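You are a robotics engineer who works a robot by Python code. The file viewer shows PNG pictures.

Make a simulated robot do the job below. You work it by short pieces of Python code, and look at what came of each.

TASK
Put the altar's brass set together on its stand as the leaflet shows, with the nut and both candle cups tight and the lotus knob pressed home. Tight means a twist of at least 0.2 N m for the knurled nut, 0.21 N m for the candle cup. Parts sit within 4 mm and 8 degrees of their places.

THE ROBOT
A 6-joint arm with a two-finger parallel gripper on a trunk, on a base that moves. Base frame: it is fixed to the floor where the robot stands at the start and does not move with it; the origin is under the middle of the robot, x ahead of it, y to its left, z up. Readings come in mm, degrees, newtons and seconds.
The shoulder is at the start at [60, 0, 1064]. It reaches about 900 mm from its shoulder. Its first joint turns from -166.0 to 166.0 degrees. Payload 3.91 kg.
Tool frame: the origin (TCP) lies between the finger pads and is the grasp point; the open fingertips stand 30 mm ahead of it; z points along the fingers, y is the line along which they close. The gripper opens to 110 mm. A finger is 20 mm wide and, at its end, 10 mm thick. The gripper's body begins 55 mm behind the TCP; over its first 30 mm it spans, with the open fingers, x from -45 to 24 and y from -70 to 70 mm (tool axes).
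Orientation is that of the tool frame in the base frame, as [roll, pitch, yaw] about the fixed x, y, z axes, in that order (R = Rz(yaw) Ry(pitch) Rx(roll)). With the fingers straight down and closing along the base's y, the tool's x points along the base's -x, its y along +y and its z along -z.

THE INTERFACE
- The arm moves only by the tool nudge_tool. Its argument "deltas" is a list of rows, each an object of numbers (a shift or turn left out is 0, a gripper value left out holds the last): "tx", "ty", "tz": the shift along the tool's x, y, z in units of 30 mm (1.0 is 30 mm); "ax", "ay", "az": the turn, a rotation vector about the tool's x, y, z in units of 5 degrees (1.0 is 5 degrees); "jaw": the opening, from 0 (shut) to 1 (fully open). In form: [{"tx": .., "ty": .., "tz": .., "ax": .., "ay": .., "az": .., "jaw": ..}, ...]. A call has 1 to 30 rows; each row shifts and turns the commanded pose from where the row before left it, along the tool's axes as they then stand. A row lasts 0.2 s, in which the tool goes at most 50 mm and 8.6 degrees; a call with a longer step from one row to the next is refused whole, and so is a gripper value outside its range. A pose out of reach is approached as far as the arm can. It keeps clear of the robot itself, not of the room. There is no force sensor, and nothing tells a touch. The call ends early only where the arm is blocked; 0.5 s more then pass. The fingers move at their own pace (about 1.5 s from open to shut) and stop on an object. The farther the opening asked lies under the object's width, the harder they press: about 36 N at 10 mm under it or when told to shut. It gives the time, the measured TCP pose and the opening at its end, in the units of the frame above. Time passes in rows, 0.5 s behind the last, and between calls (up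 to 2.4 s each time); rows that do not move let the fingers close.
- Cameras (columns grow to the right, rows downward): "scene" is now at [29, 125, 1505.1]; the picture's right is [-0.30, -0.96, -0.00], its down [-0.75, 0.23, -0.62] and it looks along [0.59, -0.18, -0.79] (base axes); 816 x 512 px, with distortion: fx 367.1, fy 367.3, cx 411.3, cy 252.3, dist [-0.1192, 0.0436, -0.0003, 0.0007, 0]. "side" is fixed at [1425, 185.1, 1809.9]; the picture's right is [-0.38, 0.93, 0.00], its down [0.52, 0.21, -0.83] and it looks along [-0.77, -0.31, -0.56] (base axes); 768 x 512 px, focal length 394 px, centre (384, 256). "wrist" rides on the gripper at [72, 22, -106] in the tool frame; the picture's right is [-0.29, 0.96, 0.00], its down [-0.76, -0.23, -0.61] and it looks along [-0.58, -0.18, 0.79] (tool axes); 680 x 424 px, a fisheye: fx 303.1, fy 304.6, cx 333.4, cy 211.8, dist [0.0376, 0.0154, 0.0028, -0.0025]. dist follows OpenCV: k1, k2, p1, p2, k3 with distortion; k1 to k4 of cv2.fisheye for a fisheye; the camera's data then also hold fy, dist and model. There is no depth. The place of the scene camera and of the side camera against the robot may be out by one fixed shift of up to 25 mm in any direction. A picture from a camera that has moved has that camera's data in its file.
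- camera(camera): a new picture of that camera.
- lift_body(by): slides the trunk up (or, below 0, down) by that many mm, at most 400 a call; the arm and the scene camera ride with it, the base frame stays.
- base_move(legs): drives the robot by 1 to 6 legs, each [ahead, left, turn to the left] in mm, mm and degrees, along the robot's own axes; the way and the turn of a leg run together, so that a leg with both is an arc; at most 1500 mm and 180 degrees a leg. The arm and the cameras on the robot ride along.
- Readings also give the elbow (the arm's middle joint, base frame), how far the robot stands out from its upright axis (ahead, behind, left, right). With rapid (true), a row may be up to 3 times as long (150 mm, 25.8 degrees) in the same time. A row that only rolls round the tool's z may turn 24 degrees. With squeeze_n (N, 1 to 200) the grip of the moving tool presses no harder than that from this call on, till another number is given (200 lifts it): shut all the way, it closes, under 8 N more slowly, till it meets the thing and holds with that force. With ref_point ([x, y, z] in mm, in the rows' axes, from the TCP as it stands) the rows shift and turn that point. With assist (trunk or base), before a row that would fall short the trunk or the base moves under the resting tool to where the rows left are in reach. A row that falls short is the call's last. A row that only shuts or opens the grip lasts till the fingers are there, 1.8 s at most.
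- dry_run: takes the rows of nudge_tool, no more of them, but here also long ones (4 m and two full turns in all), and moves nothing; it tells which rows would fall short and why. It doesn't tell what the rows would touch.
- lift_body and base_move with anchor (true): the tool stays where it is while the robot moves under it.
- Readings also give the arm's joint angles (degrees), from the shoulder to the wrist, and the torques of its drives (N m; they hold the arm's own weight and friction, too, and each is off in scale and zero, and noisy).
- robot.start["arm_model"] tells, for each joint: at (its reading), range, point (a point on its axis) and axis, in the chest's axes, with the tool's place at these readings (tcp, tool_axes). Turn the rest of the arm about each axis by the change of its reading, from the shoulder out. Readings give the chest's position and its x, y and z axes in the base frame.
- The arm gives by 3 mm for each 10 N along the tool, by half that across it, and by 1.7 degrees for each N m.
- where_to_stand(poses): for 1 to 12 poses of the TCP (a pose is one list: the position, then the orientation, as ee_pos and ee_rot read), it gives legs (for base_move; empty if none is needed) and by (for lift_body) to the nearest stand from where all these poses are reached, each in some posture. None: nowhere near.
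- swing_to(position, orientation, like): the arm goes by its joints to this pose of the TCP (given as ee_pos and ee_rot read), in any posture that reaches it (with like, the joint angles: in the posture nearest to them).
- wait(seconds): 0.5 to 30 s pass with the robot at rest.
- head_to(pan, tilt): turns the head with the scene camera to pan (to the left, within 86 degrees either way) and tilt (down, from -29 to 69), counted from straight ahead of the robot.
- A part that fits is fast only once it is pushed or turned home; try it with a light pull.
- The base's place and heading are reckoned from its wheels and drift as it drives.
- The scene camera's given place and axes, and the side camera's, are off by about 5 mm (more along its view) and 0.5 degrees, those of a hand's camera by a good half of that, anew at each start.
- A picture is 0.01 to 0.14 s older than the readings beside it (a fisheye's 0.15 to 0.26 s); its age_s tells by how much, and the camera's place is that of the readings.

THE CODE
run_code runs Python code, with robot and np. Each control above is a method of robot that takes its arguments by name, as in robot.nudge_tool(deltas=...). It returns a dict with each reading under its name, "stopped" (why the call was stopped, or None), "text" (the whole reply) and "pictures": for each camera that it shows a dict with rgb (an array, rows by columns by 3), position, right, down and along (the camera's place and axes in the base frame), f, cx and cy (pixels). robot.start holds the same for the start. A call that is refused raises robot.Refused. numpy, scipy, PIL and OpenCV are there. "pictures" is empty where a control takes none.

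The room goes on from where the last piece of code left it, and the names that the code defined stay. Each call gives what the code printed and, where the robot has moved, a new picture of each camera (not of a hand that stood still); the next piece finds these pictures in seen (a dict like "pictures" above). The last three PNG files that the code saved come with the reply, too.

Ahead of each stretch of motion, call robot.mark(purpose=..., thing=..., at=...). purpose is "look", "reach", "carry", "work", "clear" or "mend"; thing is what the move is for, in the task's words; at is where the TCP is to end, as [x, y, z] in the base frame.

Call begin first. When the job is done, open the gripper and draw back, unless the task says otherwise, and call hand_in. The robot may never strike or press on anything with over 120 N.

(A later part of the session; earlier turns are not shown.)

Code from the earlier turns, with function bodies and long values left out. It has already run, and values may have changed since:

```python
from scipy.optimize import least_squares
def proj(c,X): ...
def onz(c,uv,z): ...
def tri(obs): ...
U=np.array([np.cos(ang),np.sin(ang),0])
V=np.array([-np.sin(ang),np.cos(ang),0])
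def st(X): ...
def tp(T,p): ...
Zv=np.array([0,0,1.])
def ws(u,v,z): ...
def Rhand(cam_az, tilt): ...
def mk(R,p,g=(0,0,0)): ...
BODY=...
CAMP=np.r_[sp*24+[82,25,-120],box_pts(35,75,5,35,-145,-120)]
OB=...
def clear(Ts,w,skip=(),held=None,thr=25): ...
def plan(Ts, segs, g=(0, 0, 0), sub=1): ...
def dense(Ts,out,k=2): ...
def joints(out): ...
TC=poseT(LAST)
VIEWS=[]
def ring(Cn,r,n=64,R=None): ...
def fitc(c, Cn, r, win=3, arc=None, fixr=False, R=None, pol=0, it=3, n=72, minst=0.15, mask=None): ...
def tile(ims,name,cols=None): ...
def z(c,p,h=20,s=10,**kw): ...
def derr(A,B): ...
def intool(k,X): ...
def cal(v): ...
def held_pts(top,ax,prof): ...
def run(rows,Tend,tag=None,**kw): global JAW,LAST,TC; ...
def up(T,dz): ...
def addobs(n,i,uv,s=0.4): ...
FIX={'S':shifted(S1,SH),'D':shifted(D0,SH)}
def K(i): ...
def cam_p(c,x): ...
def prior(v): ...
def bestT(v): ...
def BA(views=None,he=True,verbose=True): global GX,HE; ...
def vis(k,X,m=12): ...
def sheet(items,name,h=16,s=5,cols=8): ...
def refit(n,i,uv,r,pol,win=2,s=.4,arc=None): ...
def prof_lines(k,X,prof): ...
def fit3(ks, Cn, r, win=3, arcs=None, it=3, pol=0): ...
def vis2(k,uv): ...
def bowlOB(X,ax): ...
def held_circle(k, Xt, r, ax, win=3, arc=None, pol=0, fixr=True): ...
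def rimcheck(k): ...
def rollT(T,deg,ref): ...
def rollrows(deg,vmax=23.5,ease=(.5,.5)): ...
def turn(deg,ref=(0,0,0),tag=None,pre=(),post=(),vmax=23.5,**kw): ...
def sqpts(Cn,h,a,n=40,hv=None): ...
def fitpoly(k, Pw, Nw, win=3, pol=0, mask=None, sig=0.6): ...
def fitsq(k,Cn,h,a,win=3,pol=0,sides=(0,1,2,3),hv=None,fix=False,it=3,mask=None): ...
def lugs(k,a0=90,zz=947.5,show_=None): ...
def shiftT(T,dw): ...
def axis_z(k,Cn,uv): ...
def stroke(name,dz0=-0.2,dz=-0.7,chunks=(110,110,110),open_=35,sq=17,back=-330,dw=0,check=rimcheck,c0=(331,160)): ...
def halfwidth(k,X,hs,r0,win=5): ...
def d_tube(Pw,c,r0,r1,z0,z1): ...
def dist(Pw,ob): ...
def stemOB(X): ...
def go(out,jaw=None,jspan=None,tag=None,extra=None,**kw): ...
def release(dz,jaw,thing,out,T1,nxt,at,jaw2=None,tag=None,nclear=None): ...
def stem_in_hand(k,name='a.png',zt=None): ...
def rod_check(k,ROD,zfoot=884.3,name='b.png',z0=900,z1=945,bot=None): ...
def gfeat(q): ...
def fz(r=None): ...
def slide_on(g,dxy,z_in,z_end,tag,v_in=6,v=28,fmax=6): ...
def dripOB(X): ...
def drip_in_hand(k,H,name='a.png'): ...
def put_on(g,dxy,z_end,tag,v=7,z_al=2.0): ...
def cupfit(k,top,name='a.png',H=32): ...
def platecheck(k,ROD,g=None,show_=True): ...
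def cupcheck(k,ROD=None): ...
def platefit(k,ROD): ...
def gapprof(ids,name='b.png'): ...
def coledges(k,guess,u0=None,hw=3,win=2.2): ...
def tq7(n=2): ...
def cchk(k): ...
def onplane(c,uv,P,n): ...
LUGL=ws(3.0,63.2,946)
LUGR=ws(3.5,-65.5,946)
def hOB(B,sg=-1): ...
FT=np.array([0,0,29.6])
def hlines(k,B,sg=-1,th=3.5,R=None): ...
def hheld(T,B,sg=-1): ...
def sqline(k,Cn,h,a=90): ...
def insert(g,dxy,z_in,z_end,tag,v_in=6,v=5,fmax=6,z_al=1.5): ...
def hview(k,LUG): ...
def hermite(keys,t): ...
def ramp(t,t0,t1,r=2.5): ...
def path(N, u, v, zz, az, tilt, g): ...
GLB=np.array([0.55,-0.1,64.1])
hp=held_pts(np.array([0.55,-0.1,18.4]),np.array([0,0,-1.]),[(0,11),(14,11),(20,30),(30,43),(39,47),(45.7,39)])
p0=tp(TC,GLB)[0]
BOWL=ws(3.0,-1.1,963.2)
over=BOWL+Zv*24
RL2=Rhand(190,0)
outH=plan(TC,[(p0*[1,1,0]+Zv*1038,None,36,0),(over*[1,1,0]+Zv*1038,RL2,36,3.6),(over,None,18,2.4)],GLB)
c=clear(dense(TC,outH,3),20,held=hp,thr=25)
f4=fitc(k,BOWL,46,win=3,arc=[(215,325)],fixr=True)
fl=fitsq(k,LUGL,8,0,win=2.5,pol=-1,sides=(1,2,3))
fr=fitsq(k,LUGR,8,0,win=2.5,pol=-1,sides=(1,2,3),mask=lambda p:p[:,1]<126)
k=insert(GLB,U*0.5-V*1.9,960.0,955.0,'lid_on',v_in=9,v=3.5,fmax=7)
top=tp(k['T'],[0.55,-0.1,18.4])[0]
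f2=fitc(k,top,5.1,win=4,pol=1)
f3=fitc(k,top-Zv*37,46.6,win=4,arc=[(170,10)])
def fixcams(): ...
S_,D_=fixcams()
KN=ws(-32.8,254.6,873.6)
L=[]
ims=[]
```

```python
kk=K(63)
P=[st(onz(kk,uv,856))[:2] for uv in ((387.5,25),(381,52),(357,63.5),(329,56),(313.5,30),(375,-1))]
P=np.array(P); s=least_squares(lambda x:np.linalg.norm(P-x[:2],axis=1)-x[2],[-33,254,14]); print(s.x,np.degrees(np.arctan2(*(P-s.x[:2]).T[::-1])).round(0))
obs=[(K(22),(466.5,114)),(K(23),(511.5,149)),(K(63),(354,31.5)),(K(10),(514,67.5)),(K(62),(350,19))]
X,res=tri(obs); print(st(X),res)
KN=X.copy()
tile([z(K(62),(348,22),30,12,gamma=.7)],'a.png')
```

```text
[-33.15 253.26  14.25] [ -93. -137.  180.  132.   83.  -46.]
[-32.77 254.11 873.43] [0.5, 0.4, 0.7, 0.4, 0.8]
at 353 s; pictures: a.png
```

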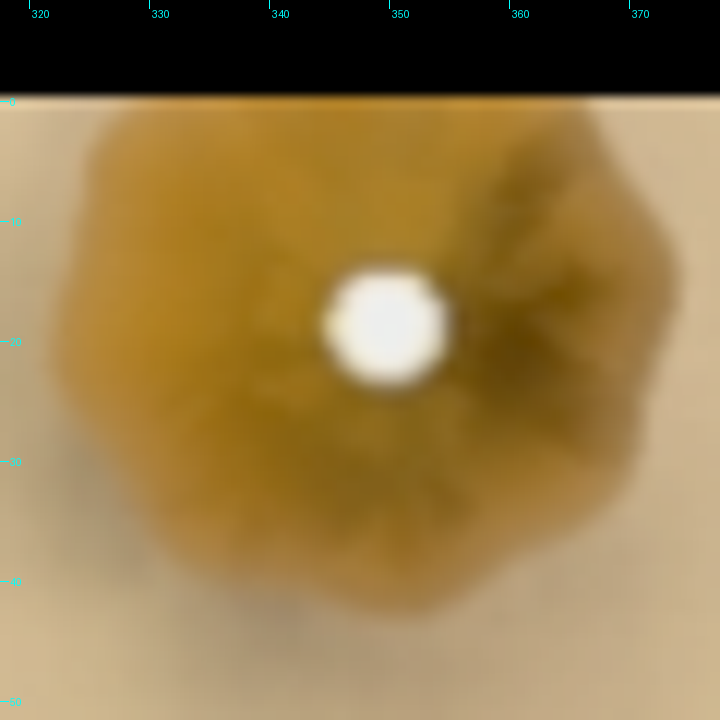

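```python
C1=ws(41,307,920); C2=ws(40,252,920)
ims=[]
for i,Cn in ((81,C1),(80,C1),(80,C2),(22,C1),(22,C2),(78,C1),(78,C2),(65,C1)):
    kk=K(i); D=np.linalg.norm(Cn-Zv*0-kk['position']); h=int(22*310/D); p=proj(kk,Cn)[0]; print(i,p.round(0),round(D))
    if 0<p[0]<680 and 0<p[1]<424: ims.append(z(kk,p,h,max(1,int(230/h)),gamma=.7,lines=prof_lines(kk,Cn,[(0,7)])))
tile(ims,'a.png',4)
```

```text
81 [37. 92.] 142
80 [104. 297.] 223
80 [ 51. 289.] 263
22 [347.  49.] 133
22 [467.   2.] 143
78 [534. 123.] 280
78 [475. 132.] 256
65 [134. 117.] 284
at 353 s; pictures: a.png
```

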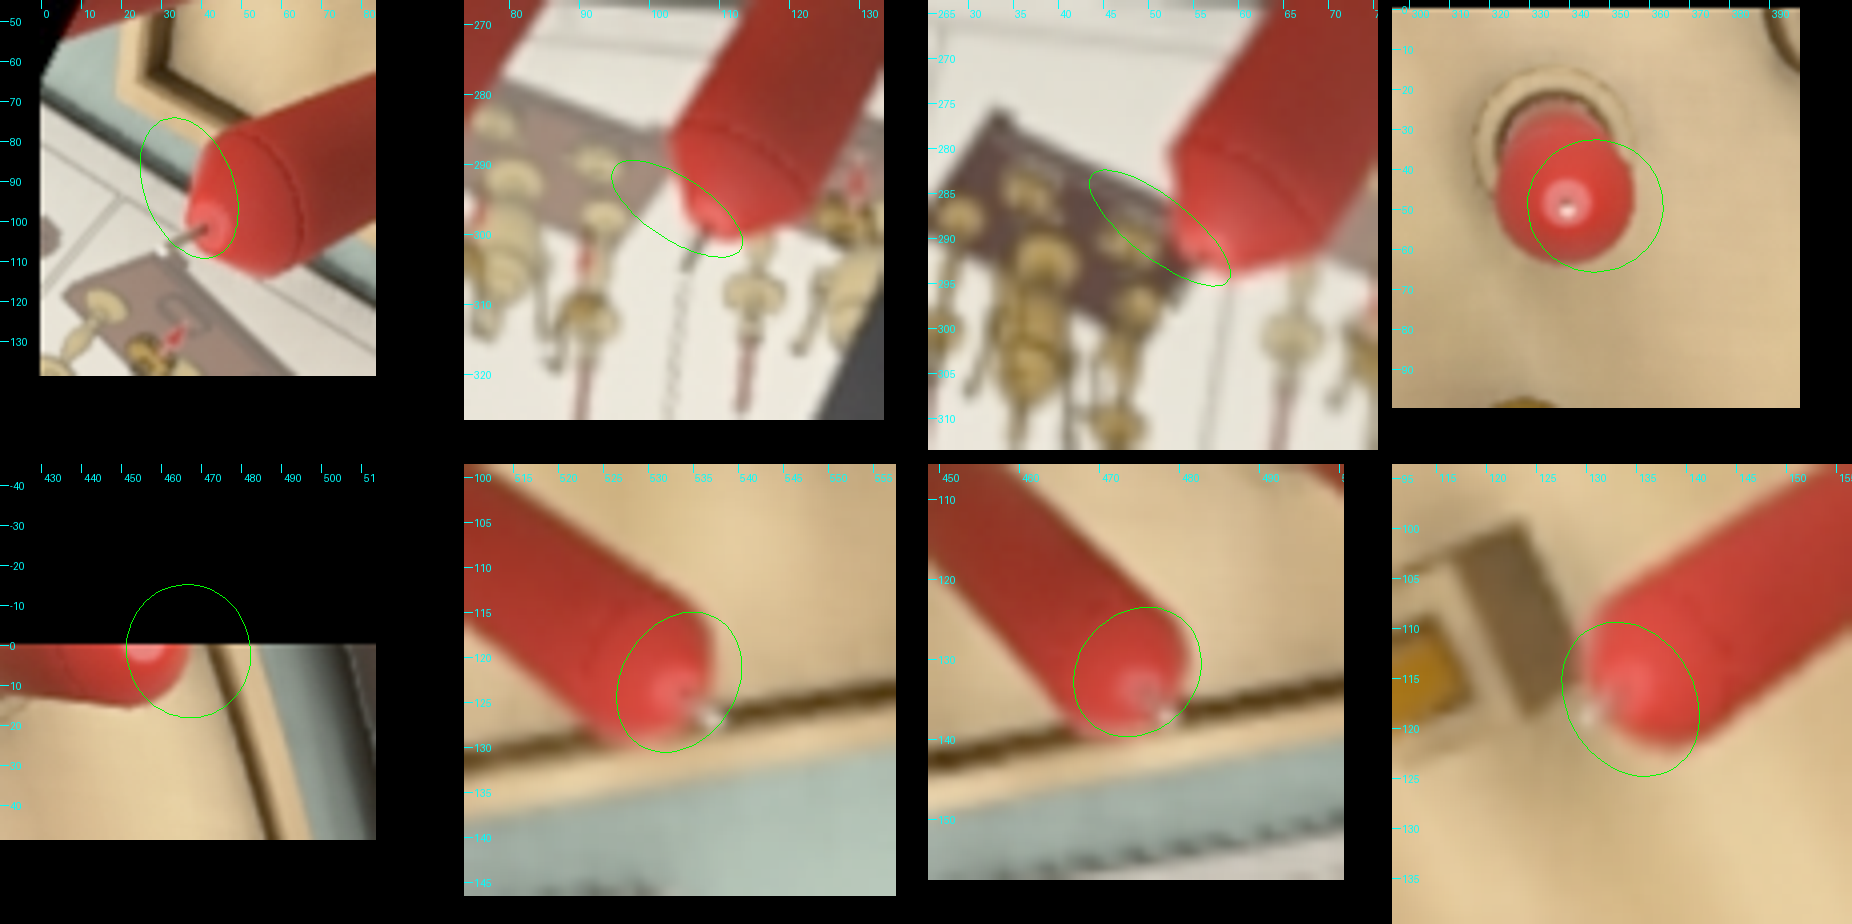

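```python
X,res=tri([(K(81),(41,101.5)),(K(80),(107.7,298.3)),(K(22),(339.3,48.2)),(K(78),(533.7,123.6)),(K(65),(133.8,115.5))]); print('c1 cone top',st(X),res); C1=X
X,res=tri([(K(81),(32,106.3)),(K(80),(104.8,305)),(K(22),(339.5,49.8)),(K(78),(537,126.5)),(K(65),(130.7,118.5))]); print('c1 wick',st(X),res)
X,res=tri([(K(80),(55.5,292)),(K(22),(456,1)),(K(78),(475.3,133.8))]); print('c2 cone top',st(X),res); C2=X
for n,Cn in (('candle1',C1),('candle2',C2)):
    OB[n]=[('cyl',Cn*[1,1,0],7.8,828,913),('cyl',Cn*[1,1,0],3,828,919.5),('cyl',Cn*[1,1,0],1,828,926),('cyl',Cn*[1,1,0],12.5,828,843)]
print(BODY.min(0),BODY.max(0),CAMP.min(0),CAMP.max(0))
for zz in np.unique(BODY[:,2].round(0)): 
    m=np.abs(BODY[:,2]-zz)<.6; print(zz,BODY[m,:2].min(0).round(0),BODY[m,:2].max(0).round(0))
EQ=KN-Zv*17.5; GK=np.array([0,0,20.6])
for az in (110,155,200,245,290):
    for tl in (-15,0,15):
        T=mk(Rhand(az,tl),EQ,GK); c=clear([T,shiftT(T,Zv*25),shiftT(T,Zv*50),shiftT(T,Zv*80)],42,skip=('knob','table'),thr=22); print(az,tl,c)
```

```text
c1 cone top [ 42.97 308.75 919.04] [1.6, 0.5, 0.8, 0.9, 1.2]
c1 wick [ 42.94 308.92 924.29] [1.4, 0.7, 0.7, 0.8, 1.6]
c2 cone top [ 42.41 254.48 919.07] [1.1, 1.9, 1.6]
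[ -54.87  -70.   -259.88] [ 53.68  70.   -55.  ] [  35.      1.01 -145.  ] [105.43  48.89 -96.25]
-260.0 [-2.  3.] [-2.  3.]
-259.0 [ -6. -10.] [ 5. -7.]
-258.0 [-16. -10.] [13. 16.]
-257.0 [-18.  -0.] [-2. 16.]
-256.0 [19. -6.] [21. -5.]
-255.0 [-22. -22.] [21. 22.]
-254.0 [-9. -6.] [25. 22.]
-253.0 [  1. -28.] [25. -6.]
-252.0 [-25. -28.] [29. 27.]
-251.0 [-26. -30.] [29. -1.]
-250.0 [-26. -30.] [29. 30.]
-248.0 [-29. -29.] [33. 18.]
-247.0 [-23. -36.] [ 7. 26.]
-245.0 [-32. -34.] [ 6. 38.]
-244.0 [-28. -26.] [-28. -26.]
-243.0 [  4. -40.] [ 34. -22.]
-242.0 [  4. -40.] [ 8. 40.]
-241.0 [-38. -40.] [39. 41.]
-240.0 [-19. -15.] [42. 39.]
-239.0 [-29. -43.] [-0. 43.]
-238.0 [-43. -33.] [-5. 44.]
-237.0 [-45. -31.] [43. 43.]
-235.0 [-46. -45.] [46. 32.]
-234.0 [-20. -42.] [33. 46.]
-233.0 [ -6. -47.] [ -6. -47.]
-232.0 [-48. -47.] [-6. 11.]
-231.0 [-48. -45.] [-19.  40.]
-230.0 [-38. -43.] [-24.  40.]
-229.0 [-38. -43.] [50. 31.]
-228.0 [-35. -47.] [15. 48.]
-227.0 [-42. -10.] [50. 30.]
-226.0 [-22. -49.] [50. 46.]
-225.0 [-50. -51.] [44. 46.]
-224.0 [-14. -51.] [-4. 52.]
-223.0 [-42. -51.] [11. 52.]
-222.0 [34. 40.] [34. 40.]
-221.0 [-21. -48.] [-21. -48.]
-220.0 [-21. -33.] [42. 53.]
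-219.0 [-53. -15.] [53. 52.]
-218.0 [-53.  -2.] [53. 25.]
-217.0 [ 46. -28.] [ 46. -28.]
-214.0 [-15.  10.] [53. 54.]
-213.0 [-53. -50.] [47. 52.]
-212.0 [-53. -50.] [-8. 54.]
-211.0 [ -2. -48.] [33. 55.]
-210.0 [-48.  27.] [44. 32.]
-208.0 [-33.  44.] [-33.  44.]
-207.0 [-54.   9.] [10. 54.]
-206.0 [-55. -32.] [53. 53.]
-205.0 [-55. -42.] [53. 53.]
-204.0 [-38. -55.] [ -1. -39.]
-203.0 [-49. -24.] [-49. -24.]
-202.0 [-54. -23.] [50. 40.]
-201.0 [-47. -28.] [54. 53.]
-200.0 [-33. -53.] [13. 55.]
-199.0 [-47. -55.] [42. 53.]
-198.0 [-50. -55.] [-4. 25.]
-197.0 [-15. -34.] [43. 52.]
-196.0 [ 44. -28.] [47. 32.]
-195.0 [-38. -54.] [ 47. -28.]
-193.0 [-48. -42.] [48. 42.]
-192.0 [-24. -48.] [-17.  51.]
-191.0 [-38. -52.] [-9. 37.]
-189.0 [-53. -45.] [40. 34.]
-188.0 [-50. -52.] [52. 15.]
-187.0 [-52. -52.] [42. 42.]
-186.0 [-35. -38.] [-19.  48.]
-185.0 [-29. -21.] [47. 42.]
-184.0 [-46. -50.] [45. 51.]
-183.0 [-44. -47.] [50. 50.]
-181.0 [-45. -48.] [42. 42.]
-180.0 [-35.  34.] [-35.  34.]
-179.0 [-48.  -0.] [-36.  33.]
-178.0 [ -9. -47.] [42. 23.]
-177.0 [-43. -47.] [ -0. -19.]
-176.0 [-43. -47.] [45. 17.]
-175.0 [-43. -45.] [46. 42.]
-174.0 [-43. -16.] [34. 33.]
-173.0 [-43. -36.] [45. 10.]
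-172.0 [ 26. -36.] [ 26. -36.]
-171.0 [-35. -42.] [33. 25.]
-170.0 [-33. -42.] [33. 27.]
-169.0 [-42. -42.] [42. 42.]
-168.0 [-39. -41.] [38. 33.]
-167.0 [-40. -12.] [-38.  10.]
-166.0 [-37. -26.] [30. 38.]
-165.0 [-32. -36.] [29. 29.]
-164.0 [-32. -18.] [32. 35.]
-163.0 [-42. -42.] [42. 42.]
-161.0 [-31. -33.] [27. 33.]
-160.0 [-11. -32.] [32. 26.]
-159.0 [ 24. -17.] [25. 18.]
-158.0 [-27. -28.] [17. 24.]
-157.0 [-42. -42.] [42. 42.]
-156.0 [ 11. -21.] [17. 19.]
-155.0 [-17. -21.] [22. 16.]
-154.0 [-13.  16.] [-13.  16.]
-153.0 [-15.  -7.] [-6. 18.]
-152.0 [-13. -11.] [11. 12.]
-151.0 [-42. -42.] [42. 42.]
-145.0 [-42. -42.] [42. 42.]
-139.0 [-42. -42.] [42. 42.]
-133.0 [-42. -42.] [42. 42.]
-127.0 [-42. -42.] [42. 42.]
-121.0 [-42. -42.] [42. 42.]
-115.0 [-42. -68.] [42. 68.]
-109.0 [-28. -68.] [28. 68.]
-103.0 [-28. -68.] [28. 68.]
-100.0 [-45. -22.] [-24.  22.]
-97.0 [-28. -68.] [28. 68.]
-94.0 [-45. -22.] [-24.  22.]
-91.0 [-28. -68.] [28. 68.]
-89.0 [-45. -22.] [-24.  22.]
-85.0 [-28. -70.] [28. 70.]
-83.0 [-45. -22.] [-24.  22.]
-79.0 [-25. -70.] [24. 70.]
-78.0 [-45. -22.] [-24.  22.]
-73.0 [-25. -70.] [24. 70.]
-72.0 [-45. -22.] [-24.  22.]
-67.0 [-25. -70.] [24. 70.]
-66.0 [-45. -22.] [-24.  22.]
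-61.0 [-45. -70.] [24. 70.]
-55.0 [-45. -70.] [24. 70.]
110 -15 {('body', 'candle1'): (18.2, 0), ('body', 'candle2'): (21.9, 0)}
110 0 {('body', 'candle1'): (19.7, 0), ('body', 'candle2'): (5.5, 0)}
110 15 {('body', 'candle2'): (1.8, 0), ('body', 'dripL'): (4.3, 0), ('body', 'cupL'): (13.1, 0)}
155 -15 {}
155 0 {('body', 'dripL'): (15.1, 0)}
155 15 {('body', 'rodL'): (19.9, 0), ('body', 'candle1'): (9.2, 0), ('body', 'candle2'): (5.5, 0), ('body', 'stemL'): (13.3, 0), ('body', 'dripL'): (-1.5, 0), ('body', 'cupL'): (8.6, 1)}
200 -15 {('body', 'dripL'): (6.9, 1)}
200 0 {('body', 'dripL'): (6.9, 1)}
200 15 {('body', 'candle1'): (19.7, 0), ('body', 'candle2'): (4.4, 0), ('body', 'dripL'): (7.0, 1)}
245 -15 {('body', 'rodL'): (21.2, 0), ('body', 'stemL'): (15.0, 0), ('body', 'dripL'): (-1.5, 0), ('body', 'cupL'): (9.9, 1)}
245 0 {('body', 'candle2'): (8.5, 0), ('body', 'dripL'): (19.0, 0)}
245 15 {('body', 'candle2'): (1.3, 0)}
290 -15 {('body', 'candle2'): (1.3, 0), ('body', 'dripL'): (4.3, 0), ('body', 'cupL'): (13.1, 0), ('cam', 'rodL'): (-1.7, 0), ('cam', 'stemL'): (-7.9, 0), ('cam', 'dripL'): (-8.1, 0), ('cam', 'cupL'): (-12.8, 1)}
290 0 {('body', 'candle1'): (19.7, 0), ('body', 'candle2'): (5.6, 0), ('cam', 'rodL'): (12.4, 0), ('cam', 'stemL'): (18.0, 0), ('cam', 'dripL'): (0.9, 0), ('cam', 'cupL'): (1.4, 0)}
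290 15 {('body', 'candle1'): (18.3, 0)}
at 353 s; pictures: none, as the robot has not moved
```

```python
RK=Rhand(155,0); T1=up(TC,0.5); p0=tp(T1,FT)[0]; pre=KN+Zv*12
outH=plan(T1,[(p0*[1,1,0]+Zv*1037,None,24,0),(pre*[1,1,0]+Zv*1037,RK,36,1.6),(pre,None,34,2.8)],FT)
c=clear(dense(T1,outH,3),40,thr=25); print(len(outH),c); print(joints(outH))
for T in outH: print(st(tp(T,FT)[0]))
assert min(v[0] for kk,v in c.items() if kk[1] not in('table','lidC'))>9
k=release(0.5,34,'lid',outH,T1,'lotus knob',mk(RK,EQ,GK)[:3,3],jaw2=42,nclear=4,tag='knob_pre')
ft=fitc(k,KN,2.2,win=4,pol=0); fh=fitc(k,KN*[1,1,0]+Zv*828,9.5,win=4,arc=[(225,315)],fixr=True)
for f,n in((ft,'tip'),(fh,'holder')): print(n,intool(k,f['C']),st(f['C']),'r %.2f mad %.2f n %d'%(f['r'],f['mad'],f['n']),f['uv'].round(1))
print(derr(k['T'],TC))
tile([z(k,proj(k,KN-Zv*20)[0],45,9,lines=[ft['line'],fh['line']]+prof_lines(k,KN,[(17.5,14.2)]),gamma=.7)],'a.png')
```

```text
17 {('fing', 'lidC'): (7.2, 3), ('fing', 'hL'): (23.9, 16), ('fing', 'cupL'): (17.1, 22), ('body', 'dripL'): (17.5, 50), ('fing', 'knob'): (10.9, 50)}
('qmin', array([-33.85,  30.17,   0.  ,  66.18,   0.03,  57.92,  -5.4 ]), 'qmax', array([-4.27, 49.22,  0.  , 79.32,  0.06, 76.68, 59.19]), 'end', array([-33.85,  49.22,   0.  ,  72.81,   0.03,  57.92,  59.19]), 'step', array([4.14, 2.53, 0.  , 2.68, 0.06, 4.37, 8.76]))
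[  4.02  -2.81 995.55]
[   4.02   -2.81 1012.21]
[   3.73   -0.73 1030.11]
[   1.75   13.04 1036.93]
[  -2.07   39.74 1037.  ]
[  -6.92   73.64 1037.  ]
[ -11.78  107.57 1037.  ]
[ -16.64  141.49 1037.  ]
[ -21.5   175.42 1037.  ]
[ -26.36  209.35 1036.41]
[ -30.3   236.89 1026.44]
[ -32.4   251.52 1004.15]
[-32.77 254.11 972.4 ]
[-32.77 254.11 940.04]
[-32.77 254.11 910.08]
[-32.77 254.11 891.59]
[-32.77 254.11 885.43]
t 353.2 stopped None w 34.1 err ([0.01, 0.75, -0.1], [-0.13, 0.18, 0.2]) q [-4.5, 33.3, 0.0, 80.0, -0.1, 66.8, -5.5] tq [0.48, -15.3, -0.07, -6.91, 0.14, 0.02, 0.11] chest [185.6, -85.2, 1063.6]
t 357.2 stopped None w 41.8 err ([-1.88, 2.34, -1.03], [-0.23, 0.22, 0.4]) q [-34.2, 49.3, 0.0, 73.0, 0.0, 57.9, 59.3] tq [0.42, -19.25, -0.21, -6.39, 0.12, 0.02, 0.14] chest [187.0, -84.4, 1063.6]
 view 108 knob_pre cam-cmd ([-1.67, 4.4, -0.47], [-0.23, 0.04, 0.25])
tip [-3.49 -1.49 41.67] [-30.79 252.23 873.43] r 2.33 mad 0.06 n 72 [330.6 161.3]
holder [-0.88 -0.63 87.1 ] [-32.91 253.92 828.  ] r 9.50 mad 0.10 n 16 [331.2 126.1]
([-0.48, 1.11, 0.07], [-0.23, 0.13, 0.33])
at 357 s; pictures: scene, wrist, side, a.png
```

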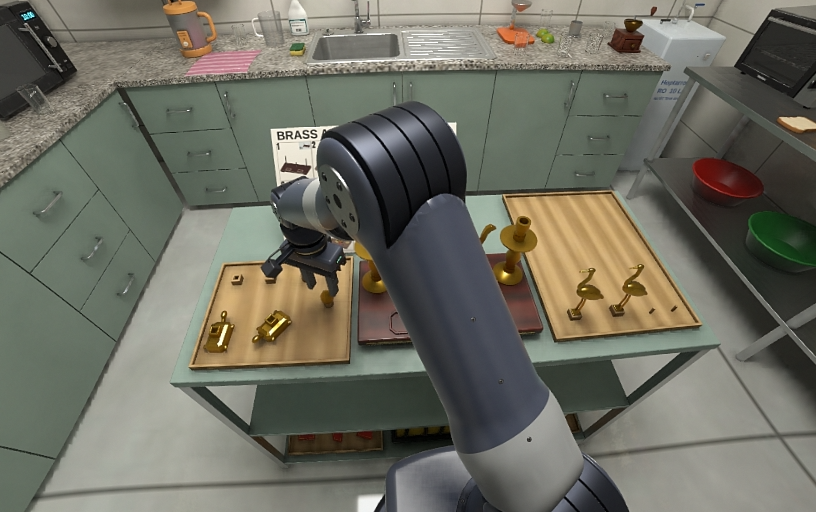

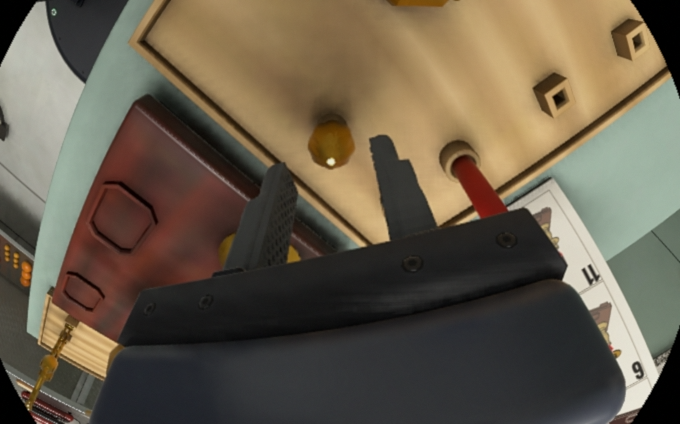

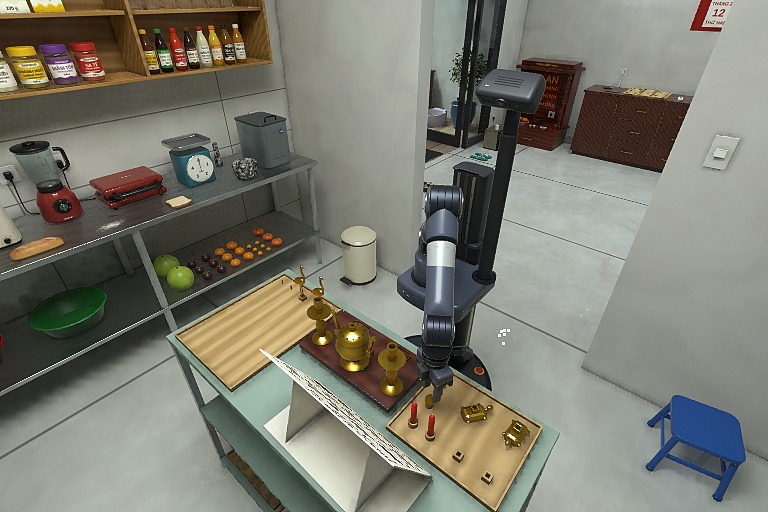

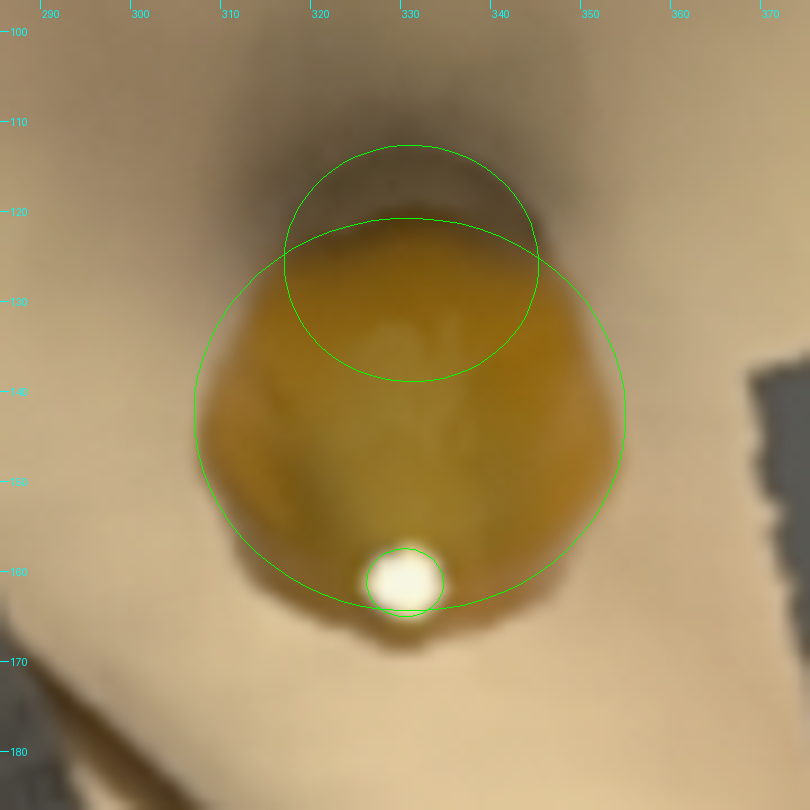

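```python
obs=[(K(22),(466.5,114)),(K(23),(511.5,149)),(K(63),(354,31.5)),(K(10),(514,67.5)),(K(62),(350,19)),(k,(330.6,161.3)),(K(80),(38,171.5))]
X,res=tri(obs); print(st(X),res,intool(k,X))
X2,res=tri([obs[i] for i in (2,4,5)]); print(st(X2),res,intool(k,X2))
KN=X
prof=[(0,2.2),(4,6),(10,11),(18,13.8),(24,13.3),(30,10),(34,6.5)]
ims=[]
for i in (108,80,23,107):
    kk=K(i); D=np.linalg.norm(KN-Zv*20-kk['position']); h=int(30*310/D); ims.append(z(kk,proj(kk,KN-Zv*22)[0],h,max(1,int(400/h)),gamma=.7,lines=prof_lines(kk,KN,prof)))
tile(ims,'a.png',2)
```

```text
[-31.99 253.99 875.63] [1.3, 1.4, 1.1, 0.8, 0.5, 0.9, 1.3] [-1.67 -0.41 39.47]
[-32.47 253.76 877.73] [0.4, 0.4, 0.1] [-1.33 -0.83 37.37]
at 357 s; pictures: a.png
```

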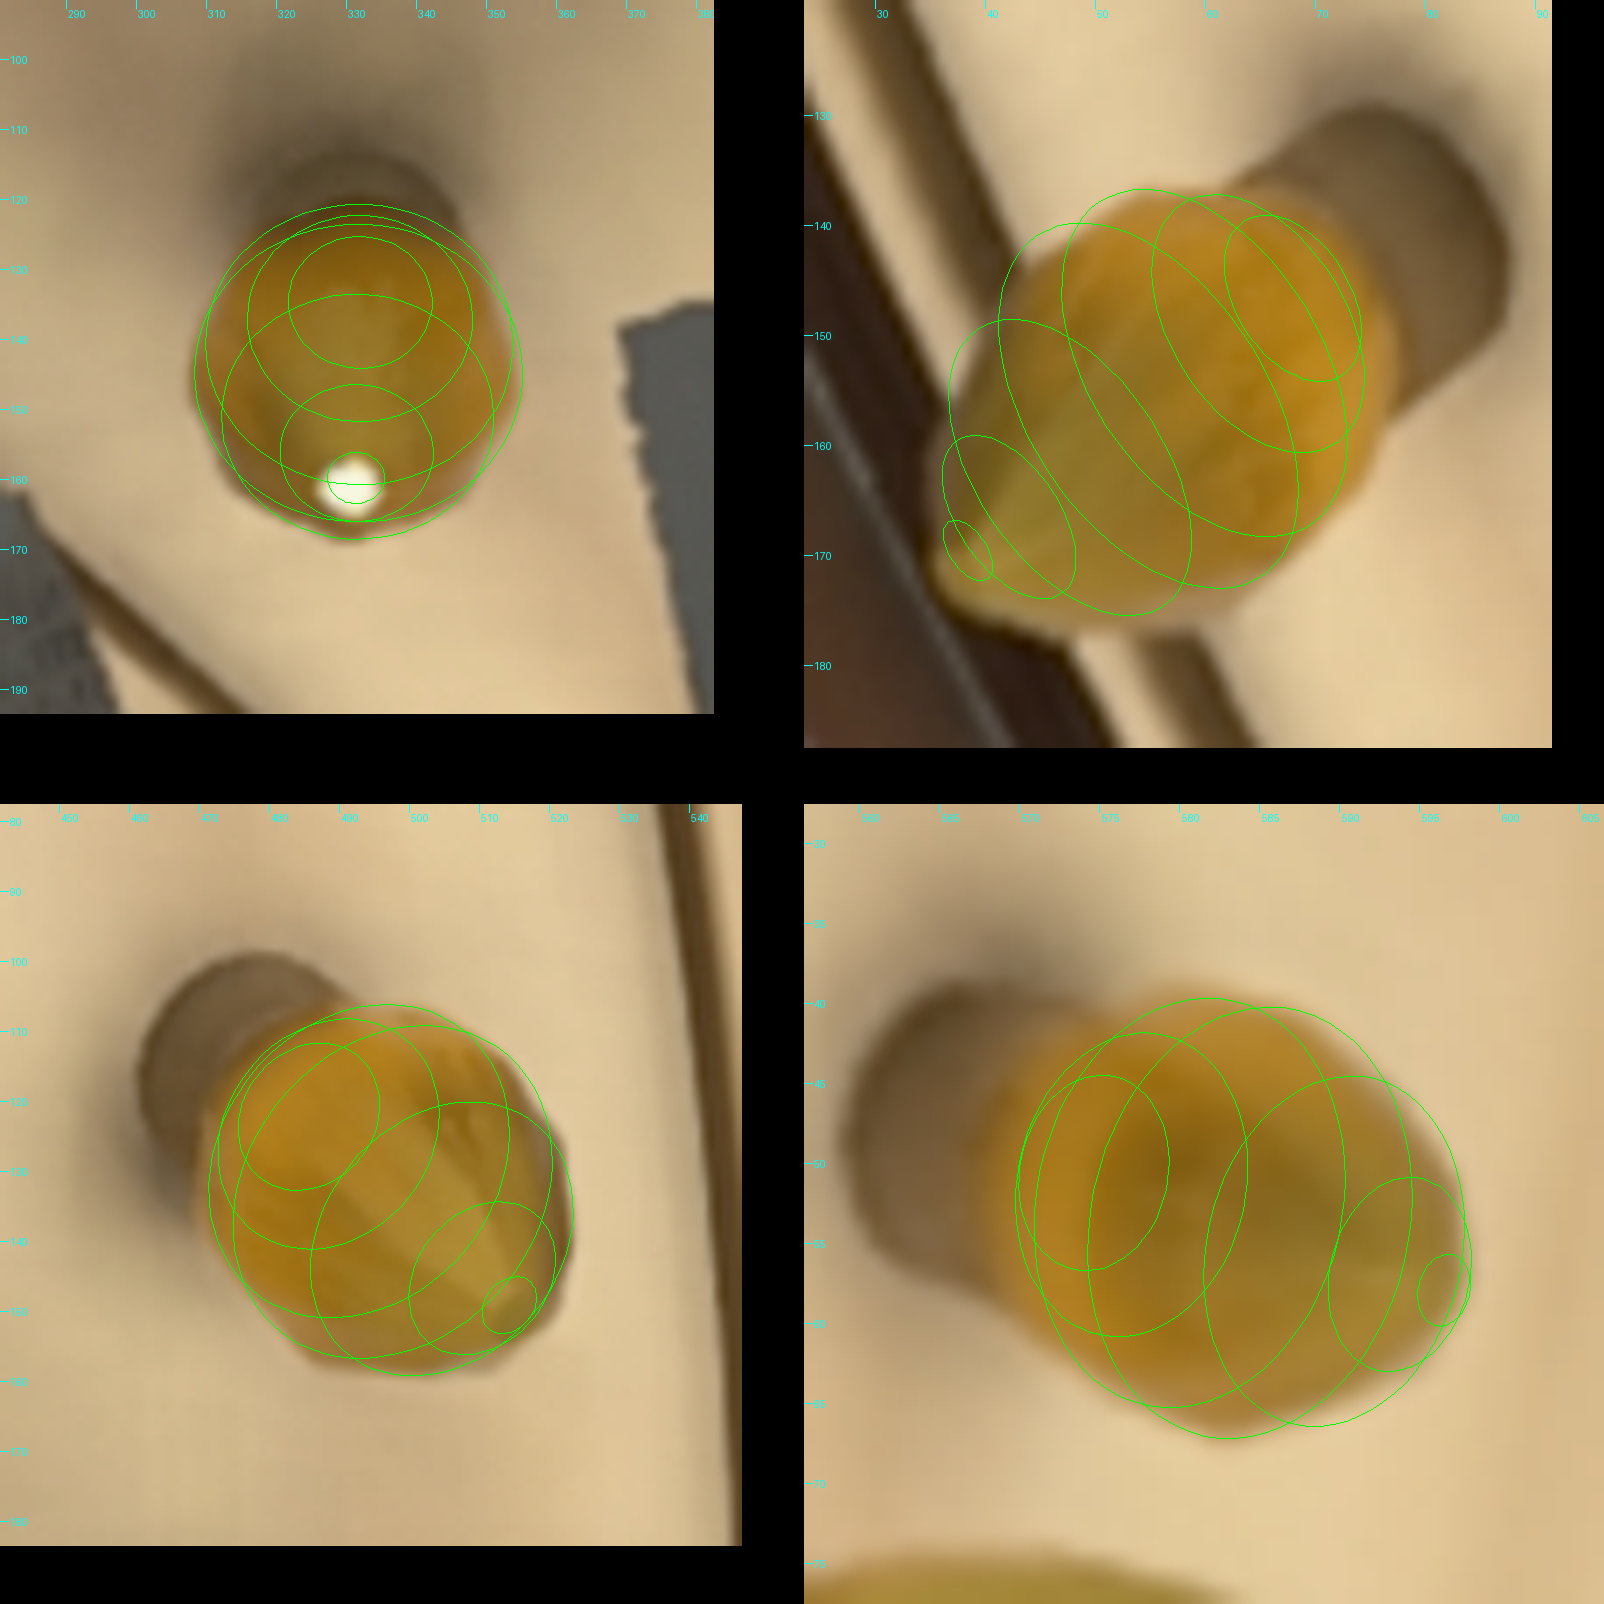

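```python
off=k['T'][:3,3]-TC[:3,3]
EQ=ws(-32.3,253.6,856); GK=np.array([0,0,20.0])
k=go(plan(TC,[(EQ-off*[1,1,0]*0.7,None,16,0)],GK),extra=[{},{'jaw':0},{}],tag='knob_grip'); print(fz())
top=tp(k['T'],[0,0,-0.5])[0]
fh=fitc(k,EQ*[1,1,0]+Zv*828,9.5,win=4,arc=[(225,315)],fixr=True); print('holder',intool(k,fh['C']),st(fh['C']))
print(derr(k['T'],TC))
tile([z(k,(331,172),50,9,lines=[fh['line']]+prof_lines(k,top,[(0,2.2),(20.5,14)]),gamma=.7),z(k,(331,172),50,9,gamma=.7)],'a.png')
```

```text
t 359.3 stopped None w 25.6 err ([-0.96, 0.61, -2.1], [-0.32, 0.26, 0.2]) q [-33.9, 53.2, 0.0, 73.6, -0.1, 53.5, 59.0] tq [0.68, -19.89, -0.08, -5.85, 0.18, -0.02, 0.1] chest [187.0, -84.4, 1063.5]
 view 109 knob_grip cam-cmd ([-0.16, 2.01, -0.22], [-0.35, 0.13, 0.34])
0.3
holder [ 1.36  0.64 47.88] [-33.03 253.88 828.  ]
([0.06, 0.18, -0.12], [-0.34, 0.2, 0.27])
at 359 s; pictures: scene, wrist, side, a.png
```

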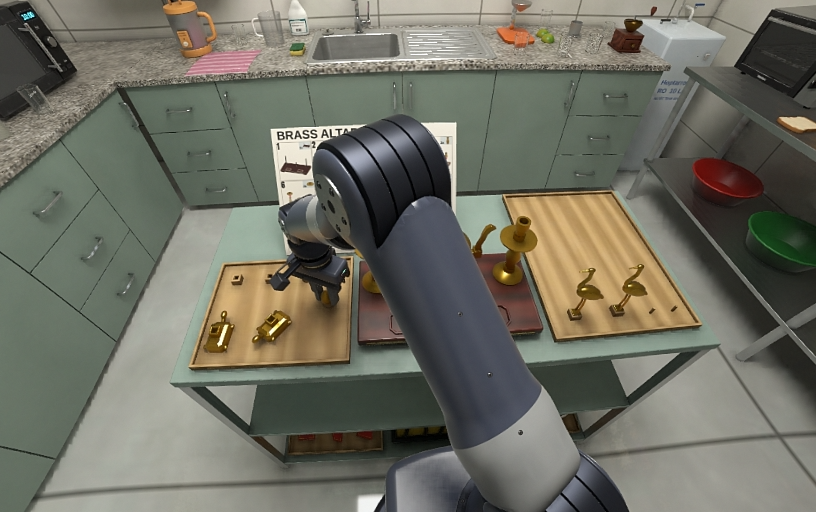

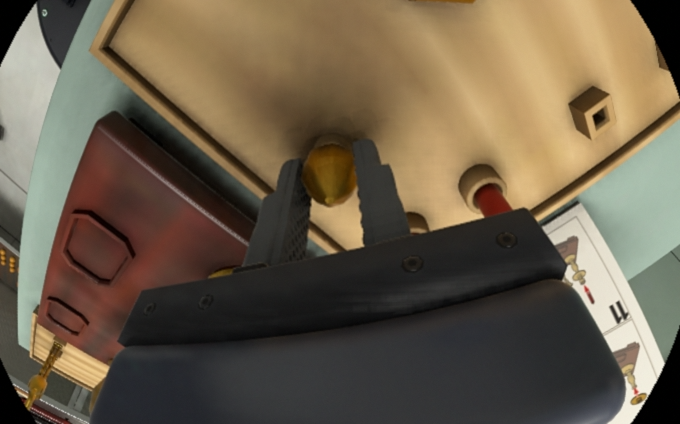

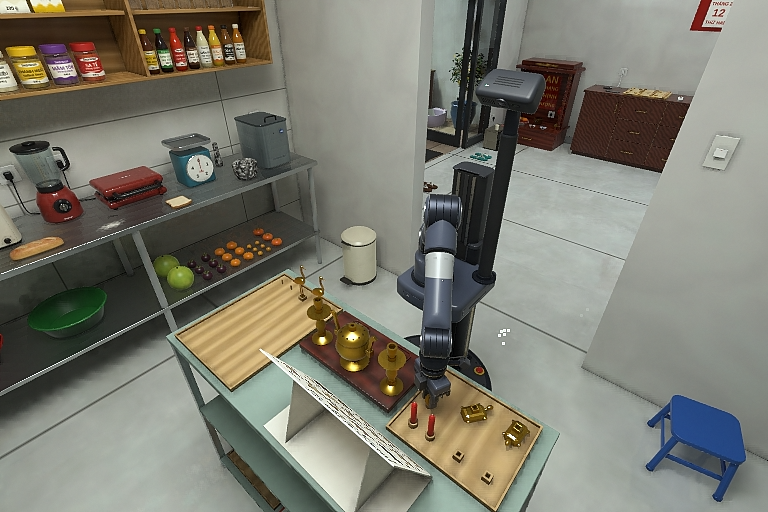

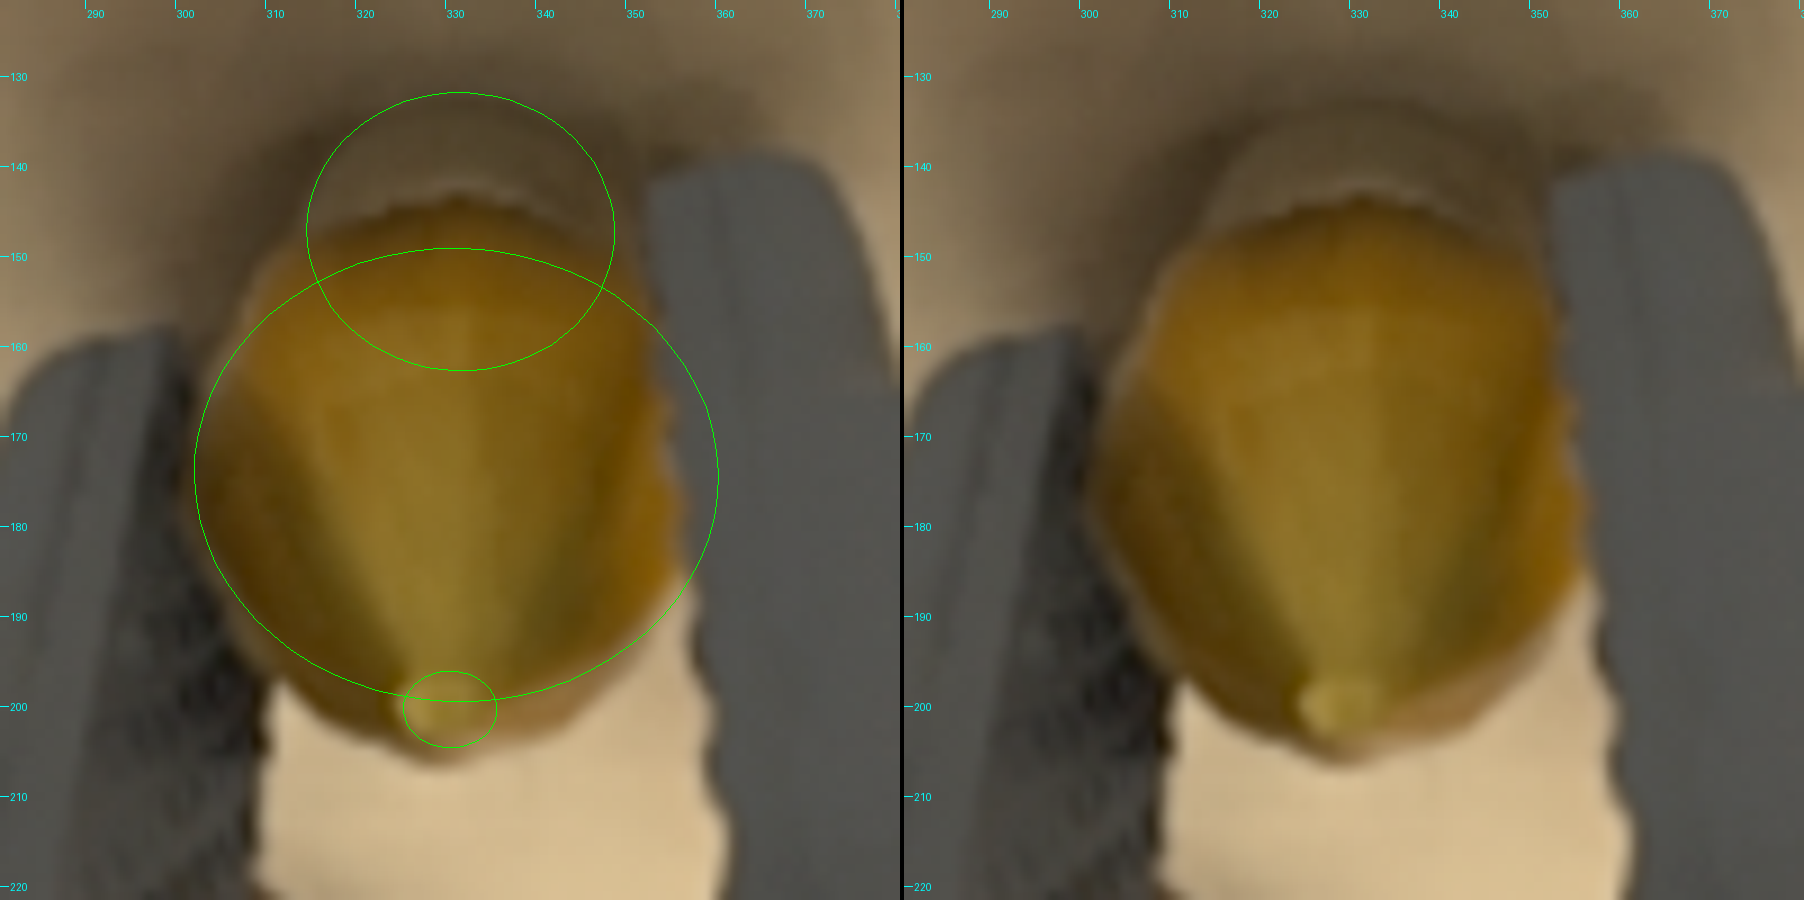

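```python
GKB=np.array([0.7,0.1,47.9]); OB.pop('knob',None)
hp=held_pts(np.array([0.4,0,-0.5]),np.array([0,0,-1.]),[(0,2.2),(10,11),(20,14),(30,11),(35,6.5),(36,4.6),(48.4,4.6)])
p0=tp(TC,GKB)[0]; NECK=ws(3.4,-2.3,1001.0); over=NECK+Zv*16
RK2=Rhand(175,0)
outH=plan(TC,[(p0+Zv*18,None,9,0),(p0*[1,1,0]+Zv*1036,None,38,1.6),(over*[1,1,0]+Zv*1036,RK2,36,2.6),(over,None,9,2.6)],GKB)
c=clear(dense(TC,outH,3),26,held=hp,thr=25); print(len(outH),c); print(joints(outH))
for T in outH: print(st(tp(T,GKB)[0]))
assert min(v[0] for kk,v in c.items() if kk[1] not in('table',))>9
robot.mark(purpose='carry',thing='lotus knob',at=mk(RK2,NECK-Zv*12,GKB)[:3,3].tolist())
k=go(outH,tag='knob_over',extra=[{},{}]); print(fz())
fn=fitc(k,NECK,11.05,win=4,arc=[(190,350)],fixr=True); print('neck',intool(k,fn['C']),st(fn['C']),fn['mad'],fn['n'])
print(derr(k['T'],TC))
Bk=tp(k['T'],GKB)[0]
tile([z(k,(331,150),45,10,lines=[fn['line'],proj(k,ring(Bk,4.5)),proj(k,ring(fn['C'],5.1))],gamma=.6),z(k,(331,150),45,10,gamma=.6)],'a.png')
S_,D_=fixcams(); tile([z(S_,(447,222),28,14,gamma=.8),z(D_,(351,318),28,14,gamma=.8)],'b.png')
```

```text
19 {('fing', 'table'): (19.7, 0), ('body', 'candle1'): (22.6, 0), ('body', 'candle2'): (24.0, 0), ('body', 'dripL'): (13.7, 6), ('held', 'table'): (1.8, 0), ('held', 'cupL'): (16.6, 35), ('held', 'hL'): (24.2, 40), ('held', 'lidC'): (16.0, 56)}
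('qmin', array([-33.67,  29.04,   0.  ,  64.59,   0.06,  53.37,   9.5 ]), 'qmax', array([-4.17, 52.68,  0.  , 76.12,  0.09, 79.27, 58.98]), 'end', array([-4.17, 30.17,  0.  , 76.12,  0.09, 73.67,  9.5 ]), 'step', array([4.23, 3.1 , 0.  , 2.79, 0.17, 5.1 , 6.95]))
[-32.55 253.21 830.25]
[-32.55 253.21 836.71]
[-32.55 253.21 845.72]
[-32.55 253.21 863.48]
[-32.55 253.21 893.27]
[-32.55 253.21 930.44]
[-32.55 253.21 967.62]
[ -32.27  251.22 1003.39]
[ -30.28  237.02 1026.92]
[ -26.36  209.17 1035.9 ]
[ -21.45  174.3  1036.  ]
[ -16.54  139.43 1036.  ]
[ -11.64  104.55 1036.  ]
[  -6.73   69.68 1036.  ]
[  -1.87   35.12 1035.8 ]
[   1.67    9.98 1032.47]
[   3.29   -1.5  1025.16]
[   3.4    -2.3  1019.04]
[   3.4   -2.3 1017. ]
t 363.6 stopped None w 25.6 err ([-0.94, 1.17, -1.3], [-0.07, 0.31, -0.1]) q [-4.6, 30.4, 0.0, 75.9, 0.0, 73.9, 10.0] tq [0.51, -15.97, 0.14, -7.54, 0.22, 0.05, 0.12] chest [186.7, -85.2, 1064.0]
 view 110 knob_over cam-cmd ([-0.77, 3.49, -1.35], [-0.2, 0.13, -0.08])
-1.1
neck [-0.49 -0.56 63.71] [   4.22   -2.57 1001.  ] 0.2404955276767673 25
([-0.07, 0.64, -0.19], [-0.14, 0.22, -0.09])
at 364 s; pictures: scene, wrist, side, a.png, b.png
```

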